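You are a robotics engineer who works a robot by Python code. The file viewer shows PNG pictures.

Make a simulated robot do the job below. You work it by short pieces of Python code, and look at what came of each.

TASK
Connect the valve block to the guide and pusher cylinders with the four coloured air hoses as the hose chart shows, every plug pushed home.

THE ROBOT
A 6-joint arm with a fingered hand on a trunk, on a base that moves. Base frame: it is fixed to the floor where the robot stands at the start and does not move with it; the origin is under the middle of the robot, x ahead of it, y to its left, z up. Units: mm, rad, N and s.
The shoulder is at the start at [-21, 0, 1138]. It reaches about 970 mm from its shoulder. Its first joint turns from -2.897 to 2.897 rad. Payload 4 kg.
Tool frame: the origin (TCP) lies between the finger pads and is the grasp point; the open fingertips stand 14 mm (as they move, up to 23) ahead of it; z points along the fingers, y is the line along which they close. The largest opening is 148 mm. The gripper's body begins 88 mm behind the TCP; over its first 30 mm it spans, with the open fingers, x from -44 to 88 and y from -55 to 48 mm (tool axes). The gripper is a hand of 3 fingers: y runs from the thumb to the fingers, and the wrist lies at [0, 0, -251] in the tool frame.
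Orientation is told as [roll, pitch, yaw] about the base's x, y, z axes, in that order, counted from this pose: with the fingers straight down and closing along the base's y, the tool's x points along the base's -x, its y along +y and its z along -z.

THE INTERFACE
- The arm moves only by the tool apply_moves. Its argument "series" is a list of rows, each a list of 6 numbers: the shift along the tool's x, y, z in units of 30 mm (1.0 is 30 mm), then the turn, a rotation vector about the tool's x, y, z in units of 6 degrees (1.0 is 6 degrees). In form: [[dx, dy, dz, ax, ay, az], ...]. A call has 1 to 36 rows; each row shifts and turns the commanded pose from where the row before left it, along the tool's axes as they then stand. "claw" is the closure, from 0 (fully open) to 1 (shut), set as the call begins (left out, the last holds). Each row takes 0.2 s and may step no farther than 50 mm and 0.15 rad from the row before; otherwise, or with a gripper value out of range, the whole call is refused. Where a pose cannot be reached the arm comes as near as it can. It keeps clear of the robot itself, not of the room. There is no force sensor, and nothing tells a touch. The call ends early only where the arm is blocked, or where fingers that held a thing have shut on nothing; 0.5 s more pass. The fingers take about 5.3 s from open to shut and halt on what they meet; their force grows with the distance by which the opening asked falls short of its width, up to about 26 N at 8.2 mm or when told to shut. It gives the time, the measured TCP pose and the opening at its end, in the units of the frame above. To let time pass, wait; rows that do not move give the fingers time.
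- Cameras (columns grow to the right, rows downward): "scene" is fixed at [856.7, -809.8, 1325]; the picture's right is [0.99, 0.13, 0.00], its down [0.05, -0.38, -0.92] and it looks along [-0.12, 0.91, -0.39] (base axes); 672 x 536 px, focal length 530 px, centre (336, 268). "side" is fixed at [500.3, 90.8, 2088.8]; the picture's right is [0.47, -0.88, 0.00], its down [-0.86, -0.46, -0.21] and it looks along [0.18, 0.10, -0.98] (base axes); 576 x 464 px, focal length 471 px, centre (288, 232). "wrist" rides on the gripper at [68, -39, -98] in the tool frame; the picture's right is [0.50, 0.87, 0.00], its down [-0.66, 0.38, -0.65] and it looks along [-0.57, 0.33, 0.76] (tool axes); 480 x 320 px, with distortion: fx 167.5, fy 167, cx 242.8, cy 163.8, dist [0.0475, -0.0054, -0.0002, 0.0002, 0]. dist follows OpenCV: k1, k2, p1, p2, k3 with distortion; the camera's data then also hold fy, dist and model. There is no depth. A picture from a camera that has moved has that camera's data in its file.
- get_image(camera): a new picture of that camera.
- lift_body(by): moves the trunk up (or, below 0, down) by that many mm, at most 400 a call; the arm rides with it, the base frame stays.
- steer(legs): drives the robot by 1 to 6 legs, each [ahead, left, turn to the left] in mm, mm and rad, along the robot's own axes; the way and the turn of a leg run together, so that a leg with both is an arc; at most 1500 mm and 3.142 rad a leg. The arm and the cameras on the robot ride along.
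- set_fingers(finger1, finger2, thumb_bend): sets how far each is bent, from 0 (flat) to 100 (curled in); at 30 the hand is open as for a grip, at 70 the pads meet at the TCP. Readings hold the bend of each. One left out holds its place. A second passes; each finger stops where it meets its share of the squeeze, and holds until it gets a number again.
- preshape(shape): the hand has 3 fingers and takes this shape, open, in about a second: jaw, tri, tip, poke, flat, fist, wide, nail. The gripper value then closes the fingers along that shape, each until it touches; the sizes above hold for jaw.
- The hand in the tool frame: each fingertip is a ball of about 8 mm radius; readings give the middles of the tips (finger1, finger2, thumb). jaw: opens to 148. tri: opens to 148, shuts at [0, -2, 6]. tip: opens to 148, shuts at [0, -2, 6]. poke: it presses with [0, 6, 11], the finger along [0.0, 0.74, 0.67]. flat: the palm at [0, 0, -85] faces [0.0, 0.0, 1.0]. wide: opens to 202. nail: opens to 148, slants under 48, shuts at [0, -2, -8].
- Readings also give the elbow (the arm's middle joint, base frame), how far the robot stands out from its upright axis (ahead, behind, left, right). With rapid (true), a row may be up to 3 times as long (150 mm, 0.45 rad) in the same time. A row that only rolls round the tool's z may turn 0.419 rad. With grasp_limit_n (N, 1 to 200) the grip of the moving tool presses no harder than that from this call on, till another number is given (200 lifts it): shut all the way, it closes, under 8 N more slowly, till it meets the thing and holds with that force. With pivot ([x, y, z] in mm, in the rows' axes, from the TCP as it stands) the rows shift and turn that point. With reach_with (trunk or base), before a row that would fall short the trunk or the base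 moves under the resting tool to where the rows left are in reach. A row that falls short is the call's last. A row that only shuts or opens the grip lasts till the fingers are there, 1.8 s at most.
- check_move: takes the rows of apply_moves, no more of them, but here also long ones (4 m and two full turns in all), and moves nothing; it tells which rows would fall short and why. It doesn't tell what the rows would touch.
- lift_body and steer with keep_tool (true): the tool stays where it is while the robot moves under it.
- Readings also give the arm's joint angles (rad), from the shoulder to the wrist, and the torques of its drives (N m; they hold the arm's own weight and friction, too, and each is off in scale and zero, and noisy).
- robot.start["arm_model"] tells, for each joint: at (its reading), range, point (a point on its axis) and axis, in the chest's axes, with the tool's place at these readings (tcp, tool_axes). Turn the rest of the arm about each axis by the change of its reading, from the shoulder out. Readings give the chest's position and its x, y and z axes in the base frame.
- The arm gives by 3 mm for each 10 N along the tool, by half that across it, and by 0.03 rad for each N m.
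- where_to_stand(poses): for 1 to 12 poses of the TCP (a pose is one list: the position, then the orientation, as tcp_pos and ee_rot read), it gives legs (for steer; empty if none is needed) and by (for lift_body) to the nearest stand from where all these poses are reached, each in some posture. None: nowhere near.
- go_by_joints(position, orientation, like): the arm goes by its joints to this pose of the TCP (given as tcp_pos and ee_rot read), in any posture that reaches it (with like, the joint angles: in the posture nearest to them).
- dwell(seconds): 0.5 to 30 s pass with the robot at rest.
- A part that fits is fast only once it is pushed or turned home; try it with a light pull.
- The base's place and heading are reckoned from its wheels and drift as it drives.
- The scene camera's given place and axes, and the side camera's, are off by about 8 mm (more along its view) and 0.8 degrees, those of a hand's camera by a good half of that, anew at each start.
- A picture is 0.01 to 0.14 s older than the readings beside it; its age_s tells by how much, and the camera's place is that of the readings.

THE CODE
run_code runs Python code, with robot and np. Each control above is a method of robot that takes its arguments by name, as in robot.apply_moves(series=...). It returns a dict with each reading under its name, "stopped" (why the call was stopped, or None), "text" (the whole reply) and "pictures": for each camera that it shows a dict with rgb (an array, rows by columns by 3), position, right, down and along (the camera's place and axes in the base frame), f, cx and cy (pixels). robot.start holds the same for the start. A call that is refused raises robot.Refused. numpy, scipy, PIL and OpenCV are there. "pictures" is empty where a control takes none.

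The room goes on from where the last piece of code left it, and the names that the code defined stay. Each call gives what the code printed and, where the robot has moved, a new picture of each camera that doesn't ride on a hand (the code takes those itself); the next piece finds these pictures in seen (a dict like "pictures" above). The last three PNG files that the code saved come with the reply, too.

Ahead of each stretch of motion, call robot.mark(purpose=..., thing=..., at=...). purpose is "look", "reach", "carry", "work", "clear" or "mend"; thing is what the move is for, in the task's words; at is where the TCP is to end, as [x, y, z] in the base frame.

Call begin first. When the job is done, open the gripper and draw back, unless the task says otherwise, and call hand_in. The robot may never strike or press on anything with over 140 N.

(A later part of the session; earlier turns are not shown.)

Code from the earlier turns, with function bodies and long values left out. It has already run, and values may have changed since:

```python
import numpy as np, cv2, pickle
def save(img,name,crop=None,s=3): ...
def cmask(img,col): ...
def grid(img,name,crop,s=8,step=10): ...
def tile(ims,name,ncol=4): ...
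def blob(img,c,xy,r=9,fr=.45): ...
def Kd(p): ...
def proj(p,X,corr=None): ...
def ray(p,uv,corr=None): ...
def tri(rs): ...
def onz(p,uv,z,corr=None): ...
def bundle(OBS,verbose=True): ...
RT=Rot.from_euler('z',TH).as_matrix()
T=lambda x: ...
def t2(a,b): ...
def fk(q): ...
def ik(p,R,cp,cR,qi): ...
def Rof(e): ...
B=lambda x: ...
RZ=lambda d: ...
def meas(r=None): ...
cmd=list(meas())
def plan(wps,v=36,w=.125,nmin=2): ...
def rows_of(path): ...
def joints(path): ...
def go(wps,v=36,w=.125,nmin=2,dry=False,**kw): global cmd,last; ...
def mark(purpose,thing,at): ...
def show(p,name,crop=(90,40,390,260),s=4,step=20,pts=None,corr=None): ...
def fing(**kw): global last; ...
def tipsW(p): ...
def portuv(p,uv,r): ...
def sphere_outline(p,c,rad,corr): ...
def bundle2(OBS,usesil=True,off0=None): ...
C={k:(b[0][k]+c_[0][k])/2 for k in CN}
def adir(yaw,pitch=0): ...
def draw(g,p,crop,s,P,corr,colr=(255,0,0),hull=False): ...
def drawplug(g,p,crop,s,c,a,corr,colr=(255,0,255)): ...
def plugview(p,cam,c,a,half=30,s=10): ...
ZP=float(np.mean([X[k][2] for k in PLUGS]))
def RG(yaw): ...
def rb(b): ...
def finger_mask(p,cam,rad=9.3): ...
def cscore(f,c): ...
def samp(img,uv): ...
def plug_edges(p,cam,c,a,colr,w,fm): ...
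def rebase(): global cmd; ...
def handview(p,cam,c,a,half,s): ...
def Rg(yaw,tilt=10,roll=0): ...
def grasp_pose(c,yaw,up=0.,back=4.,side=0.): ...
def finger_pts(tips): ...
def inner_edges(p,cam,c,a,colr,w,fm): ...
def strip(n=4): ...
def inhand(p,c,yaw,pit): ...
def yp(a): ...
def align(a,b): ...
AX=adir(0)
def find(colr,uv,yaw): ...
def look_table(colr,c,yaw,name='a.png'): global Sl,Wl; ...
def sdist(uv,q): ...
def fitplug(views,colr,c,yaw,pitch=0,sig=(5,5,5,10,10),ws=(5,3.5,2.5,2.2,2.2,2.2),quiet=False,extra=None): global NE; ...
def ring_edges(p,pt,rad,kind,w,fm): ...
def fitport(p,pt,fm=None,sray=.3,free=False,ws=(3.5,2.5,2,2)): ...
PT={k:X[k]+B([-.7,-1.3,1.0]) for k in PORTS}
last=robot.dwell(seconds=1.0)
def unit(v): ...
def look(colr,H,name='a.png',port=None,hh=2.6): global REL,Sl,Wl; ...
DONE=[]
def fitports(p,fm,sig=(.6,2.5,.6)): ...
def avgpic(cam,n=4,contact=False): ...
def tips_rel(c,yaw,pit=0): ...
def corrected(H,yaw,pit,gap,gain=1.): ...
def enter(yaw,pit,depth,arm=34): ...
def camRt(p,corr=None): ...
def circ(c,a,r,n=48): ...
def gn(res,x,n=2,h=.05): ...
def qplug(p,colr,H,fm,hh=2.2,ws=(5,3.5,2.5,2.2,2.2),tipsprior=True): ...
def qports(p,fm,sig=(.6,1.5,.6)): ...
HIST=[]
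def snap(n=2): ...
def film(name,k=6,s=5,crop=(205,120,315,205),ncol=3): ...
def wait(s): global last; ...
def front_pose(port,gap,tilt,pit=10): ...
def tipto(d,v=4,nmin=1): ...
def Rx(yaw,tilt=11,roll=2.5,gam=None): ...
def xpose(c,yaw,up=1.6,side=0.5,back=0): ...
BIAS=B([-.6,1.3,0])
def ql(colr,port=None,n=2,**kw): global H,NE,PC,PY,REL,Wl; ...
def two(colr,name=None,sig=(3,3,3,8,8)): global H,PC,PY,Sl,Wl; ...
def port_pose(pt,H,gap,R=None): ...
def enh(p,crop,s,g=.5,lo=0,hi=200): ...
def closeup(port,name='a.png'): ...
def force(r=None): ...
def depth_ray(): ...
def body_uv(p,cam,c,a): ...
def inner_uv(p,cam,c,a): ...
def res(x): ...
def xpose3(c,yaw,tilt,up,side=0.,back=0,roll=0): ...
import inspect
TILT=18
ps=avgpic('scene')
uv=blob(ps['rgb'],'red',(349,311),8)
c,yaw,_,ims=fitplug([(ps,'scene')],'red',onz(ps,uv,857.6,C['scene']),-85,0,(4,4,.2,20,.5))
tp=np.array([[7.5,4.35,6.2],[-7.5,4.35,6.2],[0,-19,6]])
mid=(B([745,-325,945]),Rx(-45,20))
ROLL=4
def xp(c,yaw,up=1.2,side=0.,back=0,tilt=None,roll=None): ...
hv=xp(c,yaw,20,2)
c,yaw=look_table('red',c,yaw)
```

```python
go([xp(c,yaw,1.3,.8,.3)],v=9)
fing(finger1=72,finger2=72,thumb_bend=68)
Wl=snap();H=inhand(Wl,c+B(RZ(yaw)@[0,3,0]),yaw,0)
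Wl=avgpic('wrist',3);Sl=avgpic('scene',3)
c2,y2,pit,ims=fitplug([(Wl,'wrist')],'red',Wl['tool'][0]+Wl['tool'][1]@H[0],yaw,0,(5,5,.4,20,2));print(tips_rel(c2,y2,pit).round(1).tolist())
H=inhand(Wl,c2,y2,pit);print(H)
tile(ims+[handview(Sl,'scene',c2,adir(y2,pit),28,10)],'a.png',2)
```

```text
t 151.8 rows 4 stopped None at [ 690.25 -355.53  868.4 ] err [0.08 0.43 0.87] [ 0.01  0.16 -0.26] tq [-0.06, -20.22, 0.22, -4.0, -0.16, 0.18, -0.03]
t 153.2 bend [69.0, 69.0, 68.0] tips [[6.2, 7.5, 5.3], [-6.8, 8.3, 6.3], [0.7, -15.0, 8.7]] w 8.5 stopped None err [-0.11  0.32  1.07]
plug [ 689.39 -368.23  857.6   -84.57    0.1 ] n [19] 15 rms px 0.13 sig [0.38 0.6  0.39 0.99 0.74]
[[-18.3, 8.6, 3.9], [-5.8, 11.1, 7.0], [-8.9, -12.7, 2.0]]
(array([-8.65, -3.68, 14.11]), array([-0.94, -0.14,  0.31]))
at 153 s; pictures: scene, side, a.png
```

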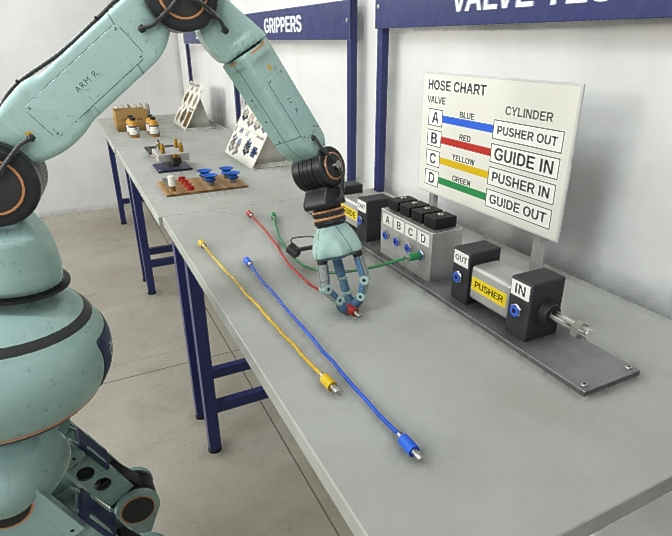

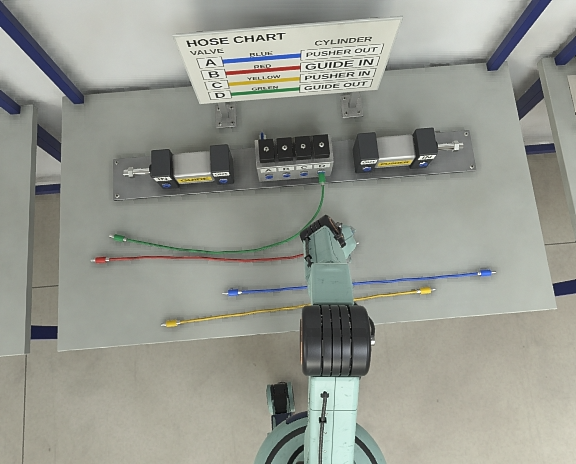

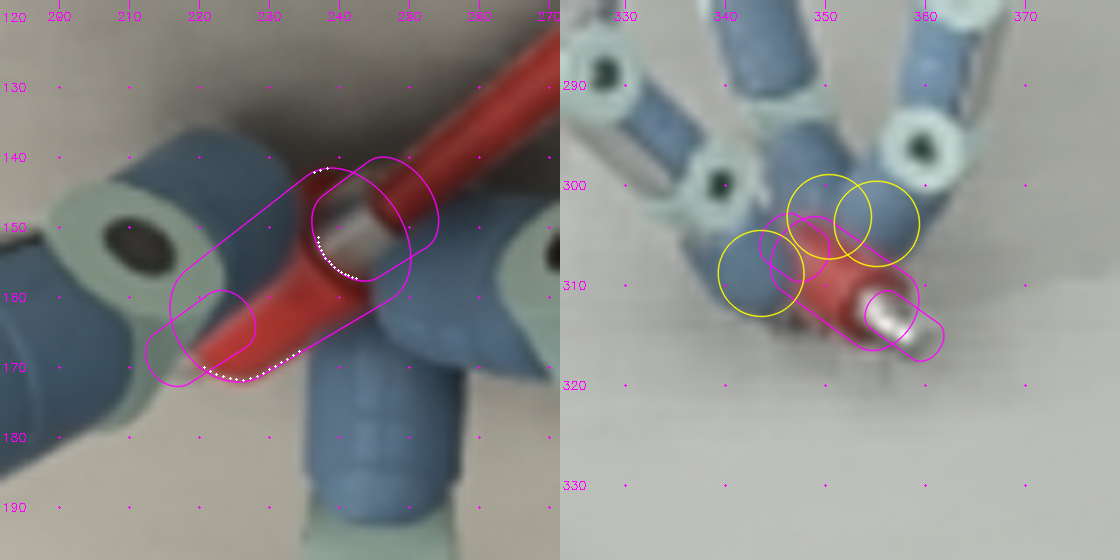

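```python
print(HIST[-22][0]['tips'].tolist(),HIST[-21][0]['tips'].tolist())
pp=port_pose(PT['B'],H,10,Rx(0,TILT,ROLL))
mark('carry','red hose plug to port B',pp[0])
p0,R0=cmd
go([(p0+B([0,2,25]),R0),(p0+B([15,25,75]),RT@RZ(15)@RT.T@R0)],v=22)
two('red','a.png')
print(last['bend'])
```

```text
[[5.5, 6.8, 5.1], [-7.2, 7.8, 4.6], [-0.1, -15.5, 7.8]] [[5.5, 6.8, 5.1], [-7.2, 7.8, 4.6], [-0.1, -15.5, 7.8]]
t 154.7 rows 6 stopped None at [ 705.32 -328.82  942.4 ] err [ 0.15  2.14 -0.13] [-0.2  -0.25 -0.04] tq [-0.07, -18.49, 0.1, -4.51, -0.13, -0.16, -0.05]
plug [ 708.6  -342.97  931.35  -72.25    2.15] n [22, 8] 18 rms px 0.25 sig [1.01 0.96 0.82 0.95 1.01]
H [-9.54 -3.59 14.83] [-94.29 -18.86  27.44] [[-19.6, 7.4, 5.0], [-7.2, 10.5, 7.7], [-8.7, -13.7, 3.7]]
[70.0, 69.0, 68.0]
at 155 s; pictures: scene, side, a.png
```

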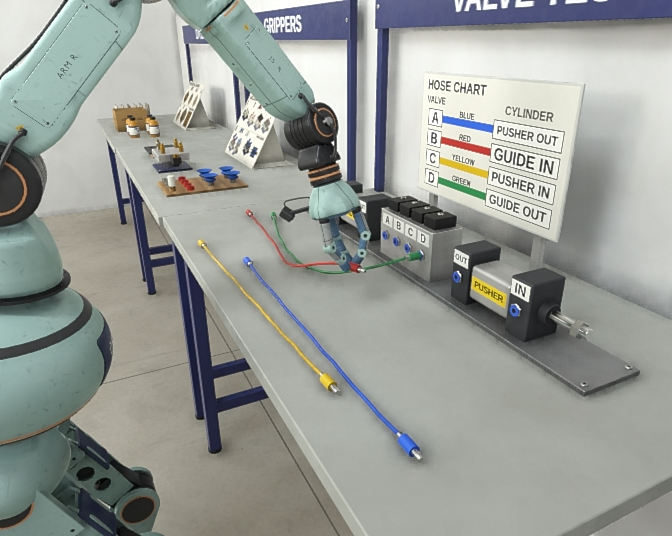

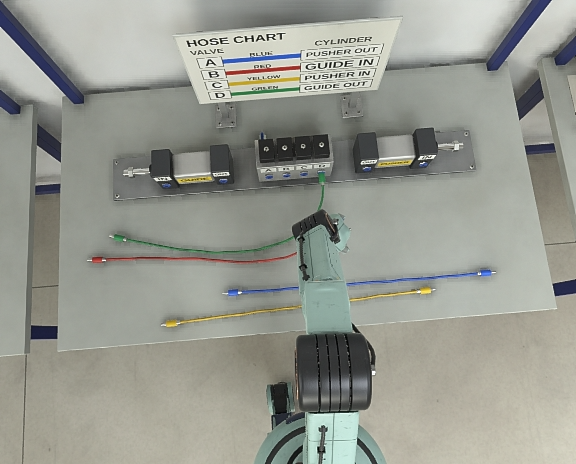

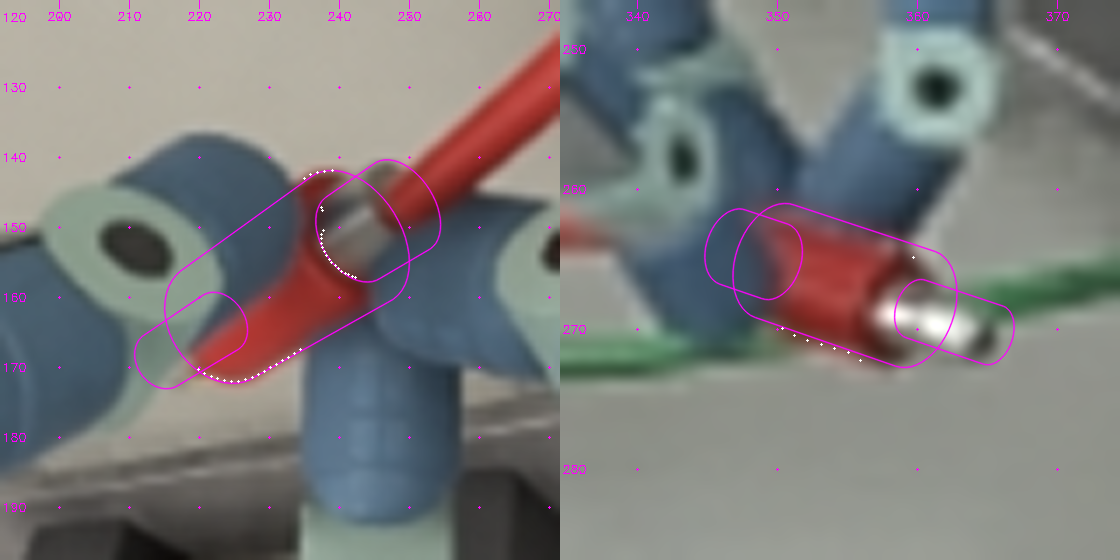

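```python
def finger_mask(p,cam,rad=9.3):
    m=np.zeros(p['rgb'].shape[:2],np.uint8);P,R=p['tool'];F=finger_pts(p['tips'])
    if cam=='scene' and T(R[:,1])[1]>.7:F=F[2:]
    for ch in F:
        W=P+ch@R.T
        for i in range(3):
            uv=np.r_[sphere_outline(p,W[i],rad+.7,C[cam]),sphere_outline(p,W[i+1],rad+(.7 if i<2 else -.7),C[cam])]
            cv2.fillConvexPoly(m,cv2.convexHull(np.clip(uv,-3000,3000).round().astype(np.int32)),1)
    return m
def rel2(colr,port,name='a.png',gw=1.):
    global Wl,Sl,H,PC,PY,REL,DW
    Wl=avgpic('wrist',3);Sl=avgpic('scene',4);Sl['tool']=Wl['tool'];P,R=Wl['tool'];c=P+R@H[0];a=R@H[1]
    fm=finger_mask(Wl,'wrist')
    for pts in(np.r_[circ(c-a*13,a,9),circ(c+a*14,a,9)],np.r_[circ(c,a,5),circ(c+a*28,a,5)]):
        cv2.fillConvexPoly(fm,cv2.convexHull(proj(Wl,pts,C['wrist']).round().astype(np.int32)),1)
    d,n_=qports(Wl,fm);DW=d
    W=dict(Wl);W['position']=np.array(Wl['position'])-d;W['tool']=(P-d,R);S=dict(Sl);S['tool']=W['tool'];tw=tipsW(W)
    def ex(c,a):
        ds=[np.linalg.norm(np.cross(t-c,a)) for t in tw];return np.array([(ds[1]-ds[2])/1.0*gw])
    c,yaw,pit,ims=fitplug([(W,'wrist'),(S,'scene')],colr,c-d,*yp(a),(3,3,3,6,6),ws=(3.5,2.5,2.2,2.2),extra=ex)
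    a=adir(yaw,pit);H=inhand(W,c,yaw,pit);PC=c+d;PY=(yaw,pit);REL=T(c+a*27-PT[port])
    print('REL',REL,'shift',T(d),n_,'H',H[0],H[1]*100,tips_rel(c+d,yaw,pit).round(1).tolist(),'knuckle u',T(P+R@finger_pts(Wl['tips'])[1][1])[0].round(1),'tilt',np.degrees(np.arcsin(T(R[:,2])[0])).round(1))
    out=[]
    for p,cam,h,s in((W,'wrist',28,9),(S,'scene',18,14)):
        u,v=proj(p,c+a*12,C[cam]).round().astype(int);crop=(u-h,v-h,u+h,v+h);g=enh(p,crop,s,.7,5,220);g2=g.copy();drawplug(g2,p,crop,s,c,a,C[cam])
        for rr in(8.9,4.2):draw(g2,p,crop,s,circ(PT[port],AX,rr),C[cam],(255,255,0))
        out+=[g,g2]
    tile(out,name,2);HIST.append((W,c,a,PT[port]))
H=(np.array([-8.3,-4.3,13.3]),unit(np.array([-.943,-.18,.28])))
pp=port_pose(PT['B'],H,7,Rx(0,TILT,ROLL))
go([(B([765,-258,948]),Rx(-33,TILT,ROLL)),(pp[0]+B([-14,-3,4]),pp[1]),pp],v=24,w=.11)
TQ0=np.array(last['joint torques'])
rel2('red','B')
```

```text
t 158.2 rows 15 stopped None at [ 828.81 -218.27  925.9 ] err [-0.98  0.36  2.69] [ 0.03  0.01 -0.35] tq [-0.46, -22.67, 0.28, -5.25, 0.06, -0.45, 0.02]
plug [ 840.7  -220.8   915.44   -1.33   -0.26] n [23, 0] 19 rms px 0.23 sig [1.09 0.59 0.79 0.9  1.  ]
REL [-7.83 -2.25  2.55] shift [-0.5   0.32 -0.22] 115 H [-7.58 -4.36 12.37] [-93.86 -19.82  28.23] [[-17.3, 8.5, 3.0], [-5.0, 11.8, 5.9], [-6.2, -12.5, 1.9]] knuckle u 847.0 tilt 16.2
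at 158 s; pictures: scene, side, a.png
```

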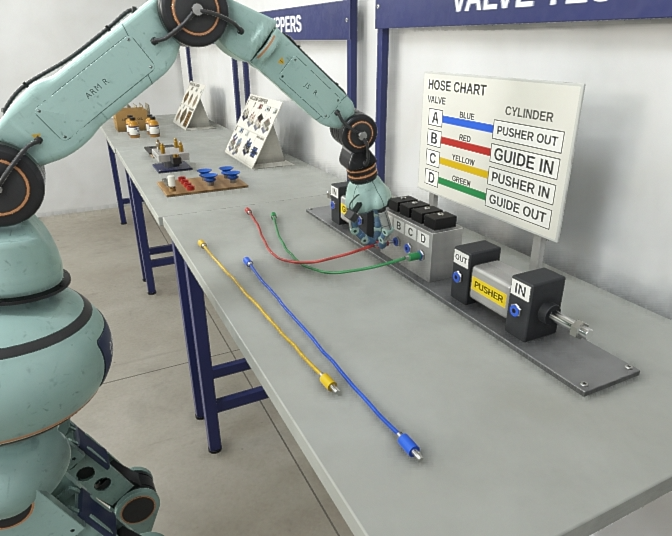

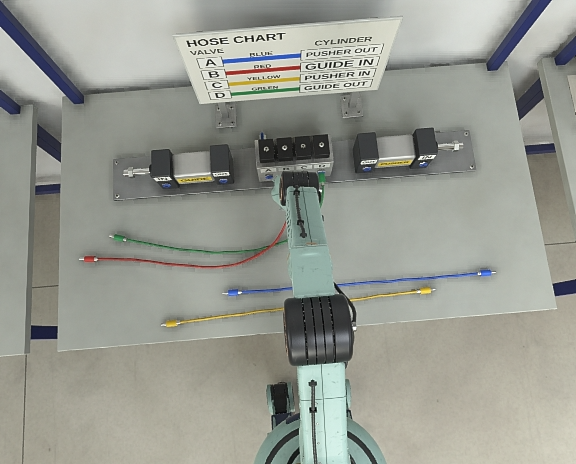

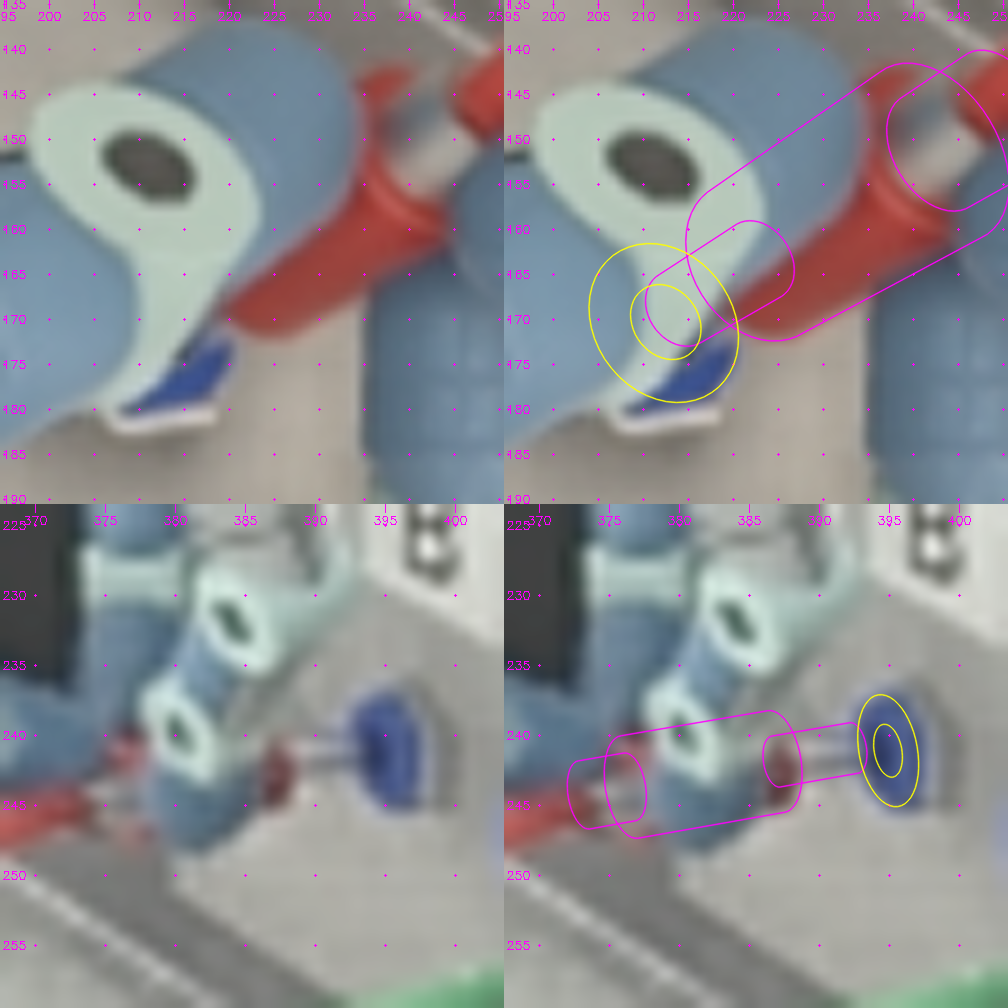

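```python
AIM=np.array([0,-1.1,.4])
def aimed(gap,pit0=1.,gain=1.):
    p,R=corrected(H,PY[0],PY[1]-pit0,gap,gain);return p+B(AIM),R
mark('work','push red hose plug into port B',aimed(-15)[0])
go([aimed(2.0)],v=4)
TQ0=np.array(last['joint torques'])
rel2('red','B')
```

```text
t 159.4 rows 4 stopped None at [ 835.04 -216.61  921.4 ] err [-0.32  1.77  1.19] [-0.04 -0.13 -0.18] tq [-0.28, -22.82, 0.15, -5.29, 0.02, -0.42, 0.02]
plug [ 846.81 -220.79  912.31   -0.23    1.15] n [23, 0] 20 rms px 0.24 sig [1.14 0.64 0.79 0.91 1.02]
REL [-1.71 -1.72  0.08] shift [-0.26  1.49 -0.67] 115 H [-7.45 -4.45 12.19] [-93.73 -20.44  28.24] [[-17.2, 8.5, 2.9], [-4.9, 11.9, 5.7], [-6.0, -12.4, 1.8]] knuckle u 851.3 tilt 17.6
at 159 s; pictures: scene, side, a.png
```

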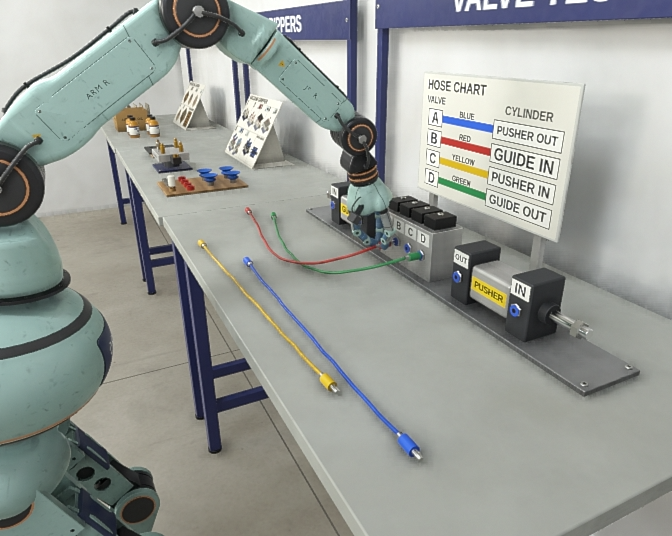

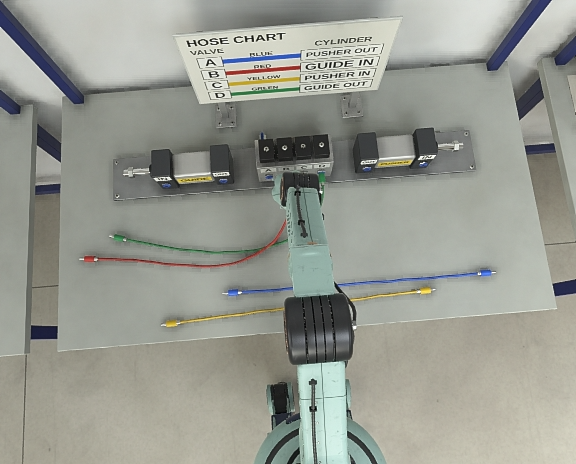

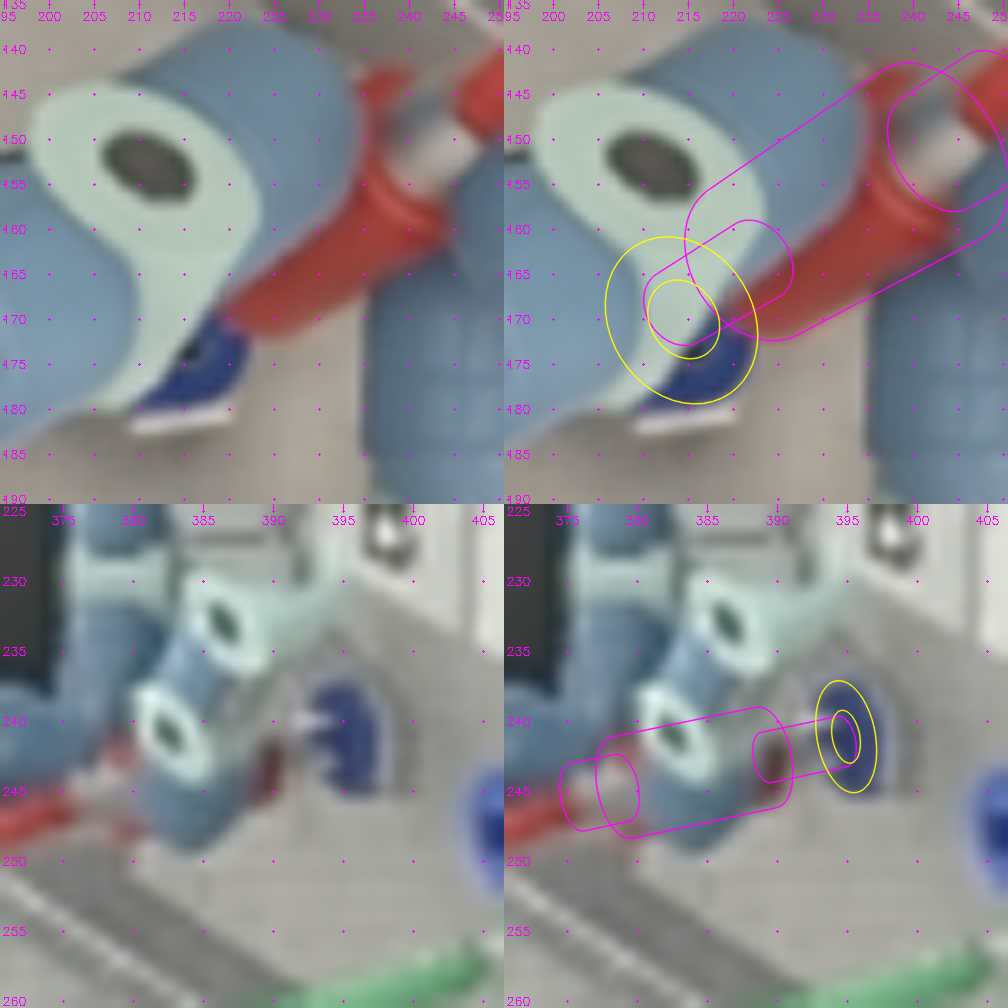

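```python
def ports_shift():
    W=snap();P,R=W['tool'];c=P+R@H[0];a=R@H[1];fm=finger_mask(W,'wrist')
    cv2.fillConvexPoly(fm,cv2.convexHull(proj(W,np.r_[circ(c-a*13,a,9),circ(c+a*16,a,9)],C['wrist']).round().astype(np.int32)),1)
    return W,qports(W,fm)[0]
PIM=[]
def stat():
    P,R=meas();F=force();W=snap()
    dep=T(P+R@(H[0]+27*H[1])-TIP0)+REL0
    print('   F',F,'tip',dep.round(1),'knuckle',T(P+R@finger_pts(np.array(last['fingertips']))[1][1])[0].round(1),last['bend'])
    PIM.append(enh(W,(195,130,265,190),7,.7,5,220));return F[0],dep[0]
def start_push():
    global PP,TIP0,REL0
    PP=aimed(0,gain=.5);P,R=meas();TIP0=P+R@(H[0]+27*H[1]);REL0=REL.copy();PIM.clear()
def push(d,v=4,dz=0,dv=0):
    go([(PP[0]+B([d,dv,dz]),PP[1])],v=v);return stat()
start_push()
F,d=push(5)
if F<8:
    F,d=push(15)
tile(PIM,'a.png',2)
```

```text
t 160.4 rows 4 stopped None at [ 839.21 -217.54  922.  ] err [-2.87  0.29  1.42] [-0.06 -0.1  -0.01] tq [-0.77, -23.75, 0.22, -6.29, 0.33, -1.26, -0.15]
   F [ 3.4  1.1 -0.6] tip [ 2.5 -2.5  0.6] knuckle 855.5 [70.0, 69.0, 68.0]
t 161.6 rows 5 stopped None at [ 845.59 -218.37  922.3 ] err [-6.48 -0.54  1.72] [-0.02  0.26 -0.2 ] tq [-1.01, -26.18, 0.27, -9.04, 0.32, -4.51, -0.1]
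   F [16.4  1.2 -5.1] tip [ 8.8 -3.4  0.7] knuckle 862.4 [69.0, 69.0, 68.0]
at 162 s; pictures: scene, side, a.png
```

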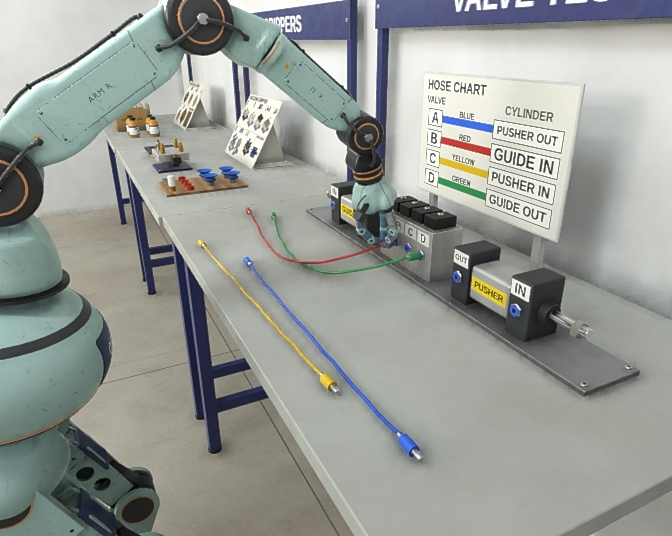

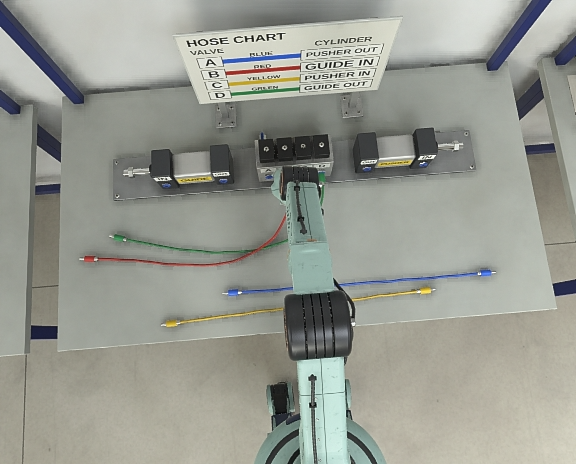

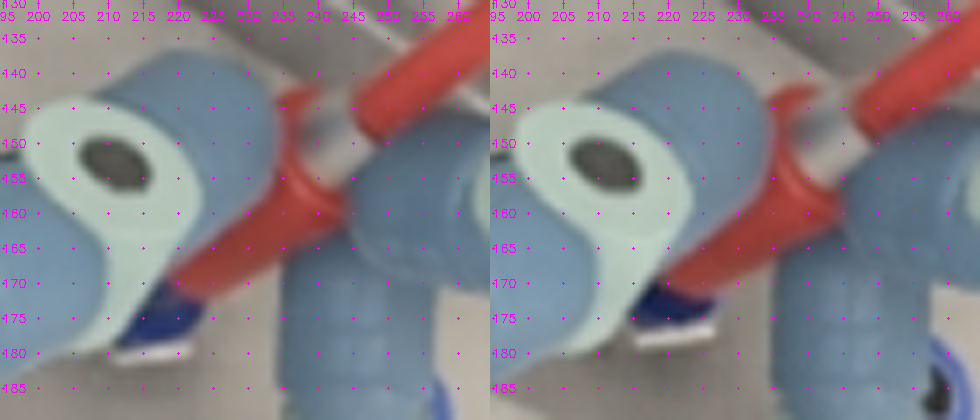

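```python
F,d=push(22)
tile(PIM,'a.png',2)
```

```text
t 162.8 rows 4 stopped None at [ 851.81 -215.26  922.4 ] err [-7.27  2.57  1.82] [ 0.01  0.39 -0.18] tq [1.91, -25.02, 0.38, -9.07, -0.24, -5.08, -0.28]
   F [19.1 -2.8 -7.7] tip [15.  -0.3  0.7] knuckle 868.1 [69.0, 70.0, 67.0]
at 163 s; pictures: scene, side, a.png
```

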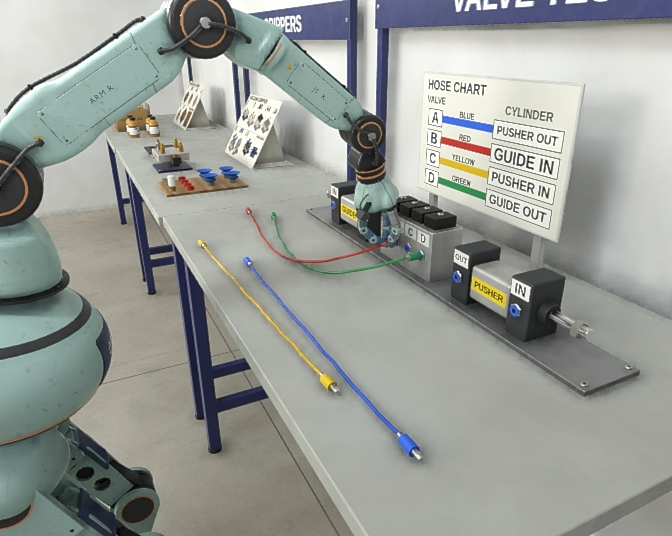

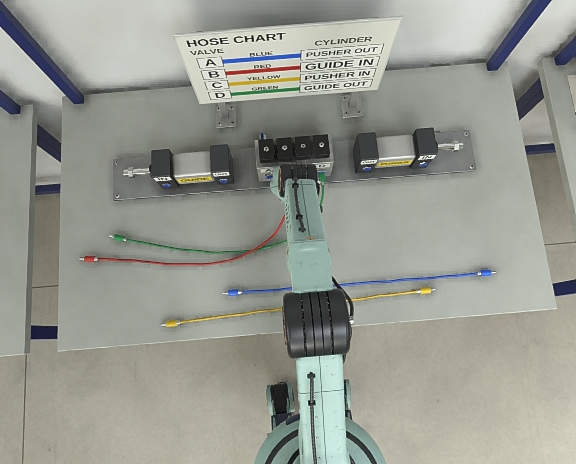

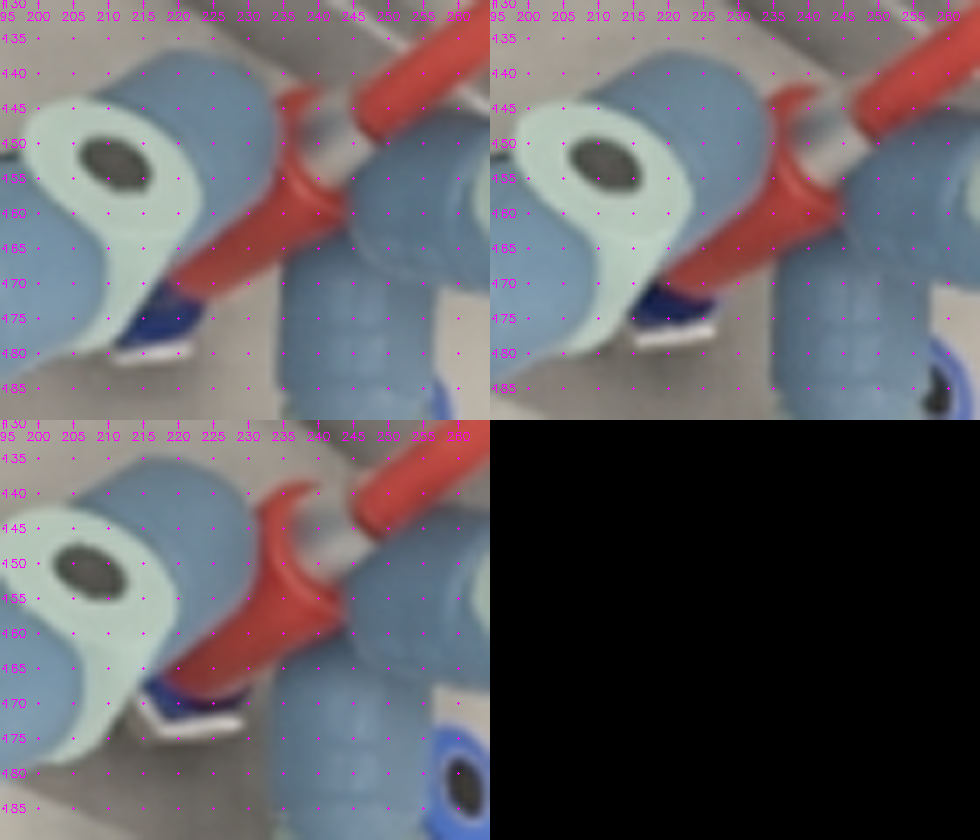

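```python
rel2('red','B','b.png')
F,d=push(25.5,dv=-1)
tile(PIM[-2:],'a.png',2)
rel2('red','B','b.png')
```

```text
plug [ 863.71 -220.28  912.73   -1.2     5.28] n [23, 0] 22 rms px 0.51 sig [1.12 0.62 0.82 1.22 1.52]
REL [15.07 -1.66  2.44] shift [-0.37  0.27 -0.6 ] 214 H [-6.61 -6.51 13.17] [-95.44 -21.94  20.22] [[-17.8, 8.3, 5.3], [-5.5, 10.4, 7.7], [-5.3, -11.7, 4.2]] knuckle u 868.2 tilt 17.0
t 163.6 rows 3 stopped None at [ 854.56 -216.71  923.3 ] err [-8.01  2.13  2.72] [ 0.03  0.57 -0.22] tq [2.53, -26.51, 0.14, -11.51, -0.42, -7.03, -0.24]
   F [27.  -3.9 -9. ] tip [17.5 -4.3  2.4] knuckle 871.4 [69.0, 71.0, 67.0]
plug [ 865.25 -220.57  912.97   -4.94   10.84] n [22, 0] 22 rms px 0.37 sig [1.29 0.86 1.09 2.1  2.47]
REL [16.15 -3.67  5.28] shift [ 1.03  0.39 -0.21] 204 H [-7.43 -6.36 13.2 ] [-95.63 -27.57   9.76] [[-20.3, 6.0, 7.1], [-6.7, 11.4, 9.0], [-4.9, -12.4, 4.4]] knuckle u 871.0 tilt 16.9
at 164 s; pictures: scene, side, a.png, b.png
```

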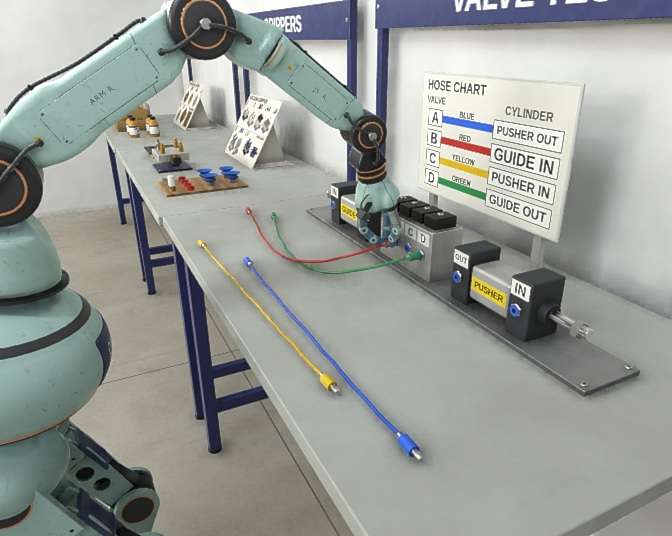

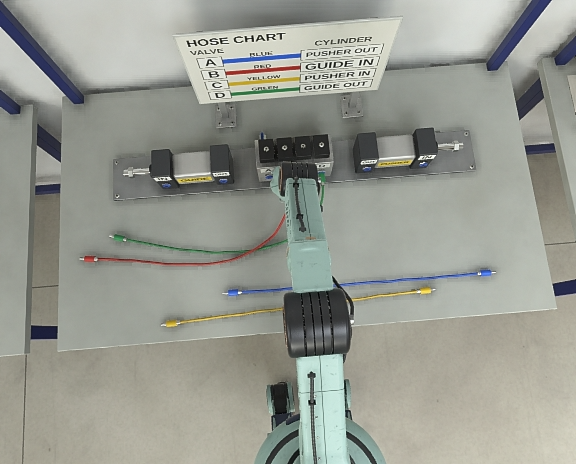

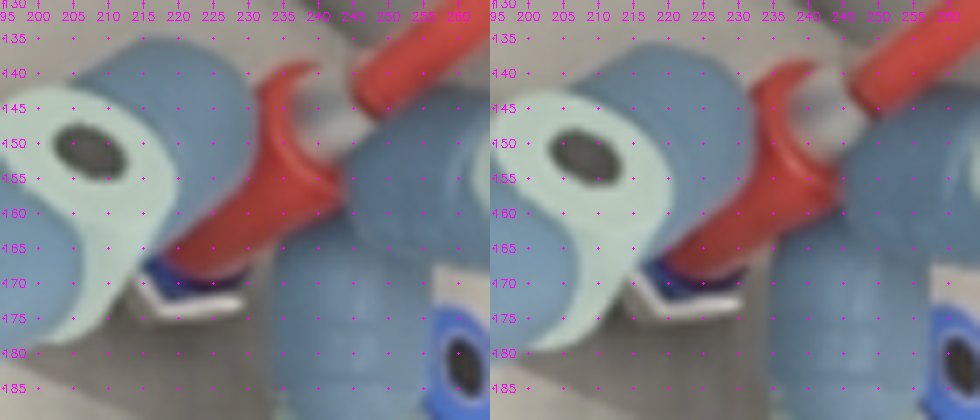

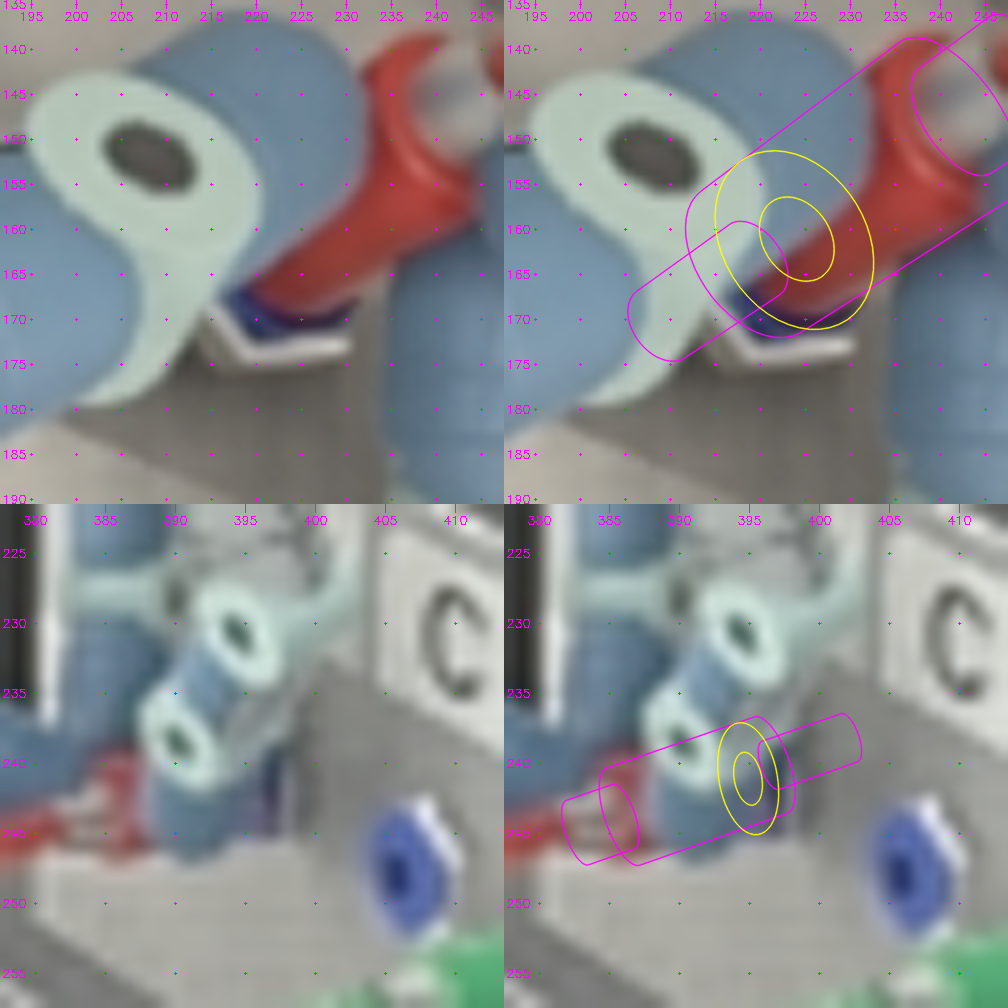

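```python
mark('work','light pull on red hose plug in port B',PP[0]+B([11,0,0]))
F,d=push(11,v=6,dz=.5)
tile(PIM[-2:],'a.png',2)
```

```text
t 164.8 rows 5 stopped None at [ 850.48 -216.19  923.2 ] err [2.41 1.64 2.12] [-0.01 -0.32  0.05] tq [3.16, -22.65, 0.18, -2.95, -0.67, 1.56, 0.03]
   F [-9.7 -5.   3.9] tip [13.8 -5.1  5.8] knuckle 867.4 [70.0, 70.0, 67.0]
at 165 s; pictures: scene, side, a.png
```

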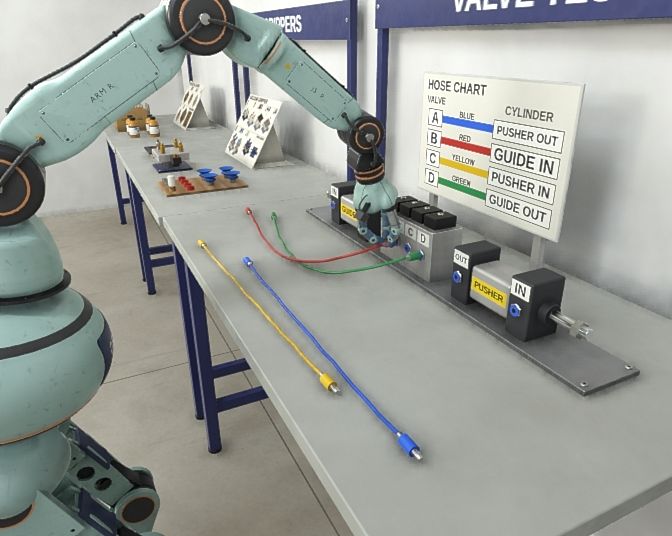

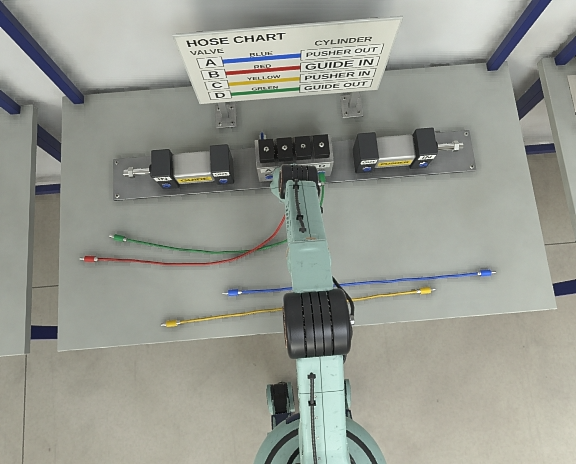

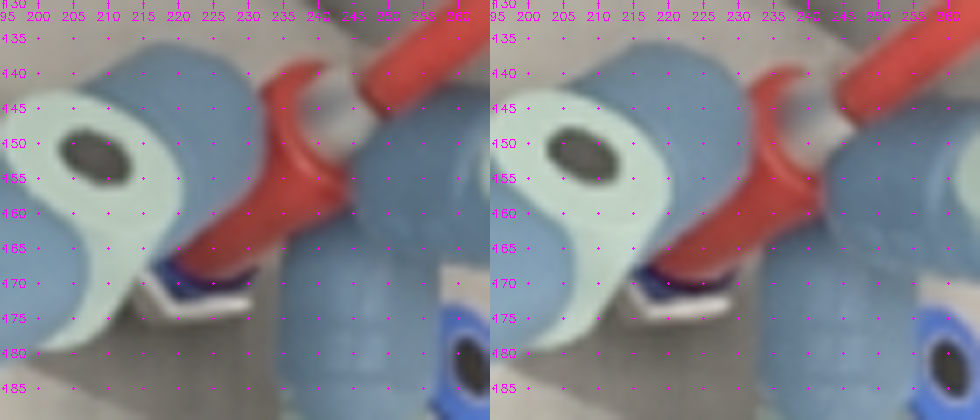

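```python
def release(thing):
    p,R=cmd
    mark('clear',thing,p+B([-14,4,26]))
    fing(finger1=68,finger2=68,thumb_bend=57)
    go([(p+B([-3,3,3]),R),(p+B([-16,4,28]),R)],v=14)
def seat(ports,name='c.png'):
    S=avgpic('scene',6);out=[]
    for k in ports:
        u,v=proj(S,PT[k],C['scene']).round().astype(int);crop=(u-24,v-16,u+10,v+16);g=enh(S,crop,12,.65,10,200);g2=g.copy();drawplug(g2,S,crop,12,PT[k]-AX*13,AX,C['scene']);out+=[g,g2]
    tile(out,name,4)
release('red hose plug in port B');DONE.append('B')
c,yaw,_,ims=find('green',(118,237),72);tile(ims,'b.png',2)
hv=xp(c,yaw,20,2)
wps=[(B([800,-170,968]),Rx(8,20,ROLL)),(B([745,140,935]),Rx(60,20,ROLL)),hv]
go(wps,dry=True)
go(wps+[xp(c,yaw)],dry=True)
```

```text
t 166.1 bend [67.0, 68.0, 56.0] tips [[11.4, 8.1, 5.7], [-9.6, 7.2, 5.9], [0.4, -34.6, 6.2]] w 28.9 stopped None err [-0.94  0.37  2.62]
t 167.4 rows 5 stopped None at [ 832.18 -213.67  950.8 ] err [0.11 0.17 1.72] [-0.04 -0.21 -0.01] tq [0.09, -21.97, 0.23, -5.39, 0.05, -0.26, -0.07]
plug [759.54 242.47 858.03  72.16  -0.02] n [22, 9] 0 rms px 0.15 sig [0.63 0.92 0.3  4.35 0.5 ]
rows 16 ikerr 0.0 
 [-0.62  0.54  0.    0.86  0.14  0.49 -2.51] [-0.02  1.08  0.    1.66  0.29  0.91 -1.88] [0.05 0.09 0.   0.14 0.02 0.06 0.07]
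every row is in reach
fingertips at the last pose, as now bent (base frame): [[495.0, 593.0, 878.0], [487.0, 610.0, 884.0], [527.0, 617.0, 880.0]]
rows 16 ikerr 0.0 
 [-0.62  0.54  0.    0.85  0.14  0.49 -2.52] [-0.02  1.11  0.    1.66  0.29  0.9  -1.88] [0.05 0.11 0.   0.17 0.02 0.08 0.08]
every row is in reach
fingertips at the last pose, as now bent (base frame): [[496.0, 593.0, 859.0], [489.0, 611.0, 866.0], [529.0, 618.0, 862.0]]
at 167 s; pictures: scene, side, b.png
```

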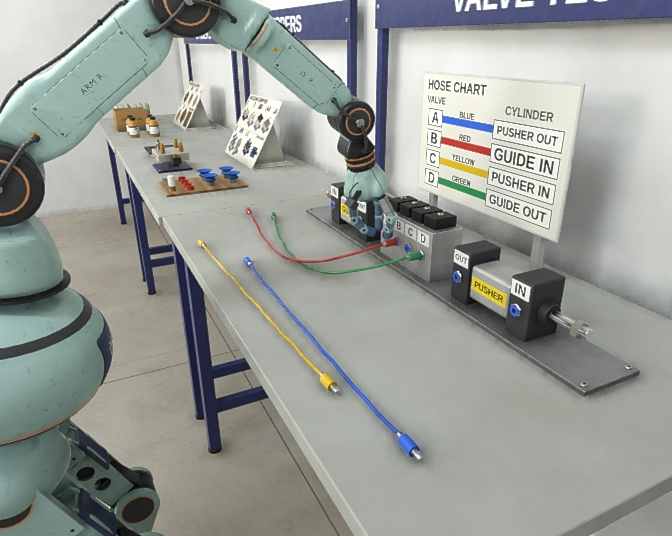

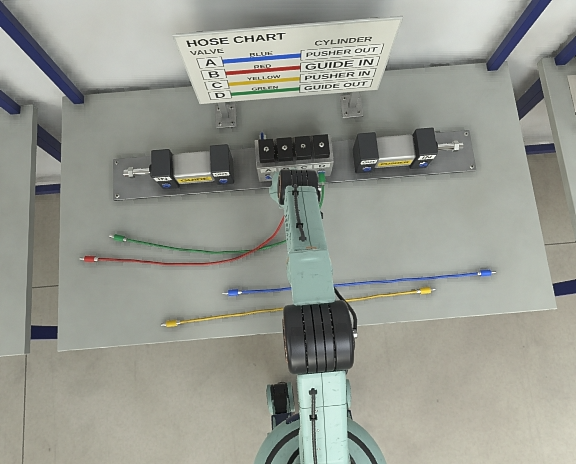

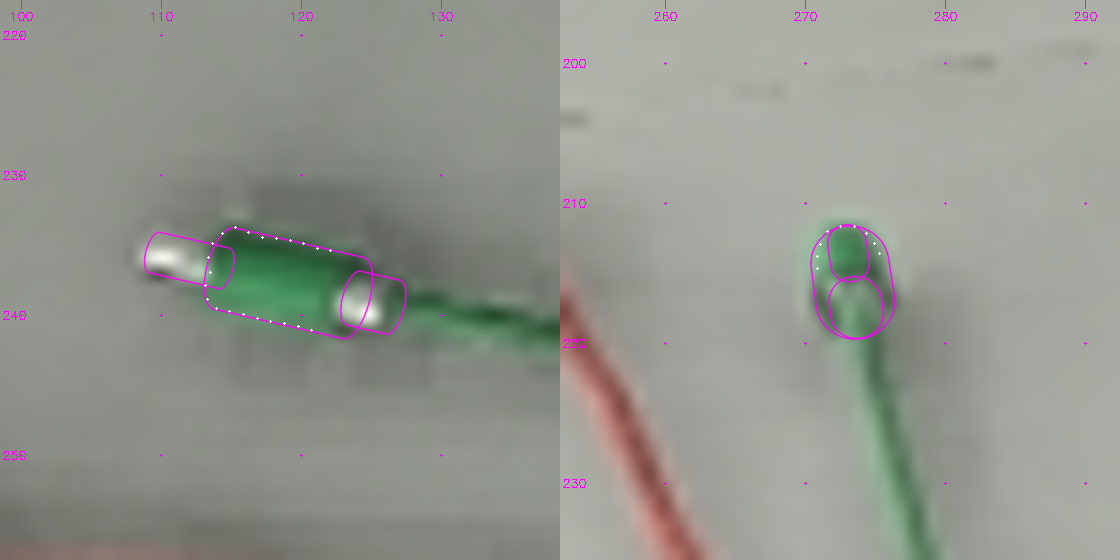

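```python
mark('reach','green hose free plug',xp(c,yaw)[0])
go(wps)
c,yaw=look_table('green',c,yaw)
seat(['B','D'])
```

```text
t 171.0 rows 16 stopped None at [744.93 231.01 886.6 ] err [-0.79 -0.63  0.37] [0.07 0.   0.14] tq [-1.6, -26.42, 0.24, -5.72, 0.33, -0.15, -0.1]
plug [760.8  245.1  857.63  72.47   0.08] n [61] 26 rms px 0.15 sig [0.09 0.24 0.15 0.51 0.28]
[-26.21  15.5   19.83  -7.57  19.42  25.76]
at 171 s; pictures: scene, side, a.png, c.png
```

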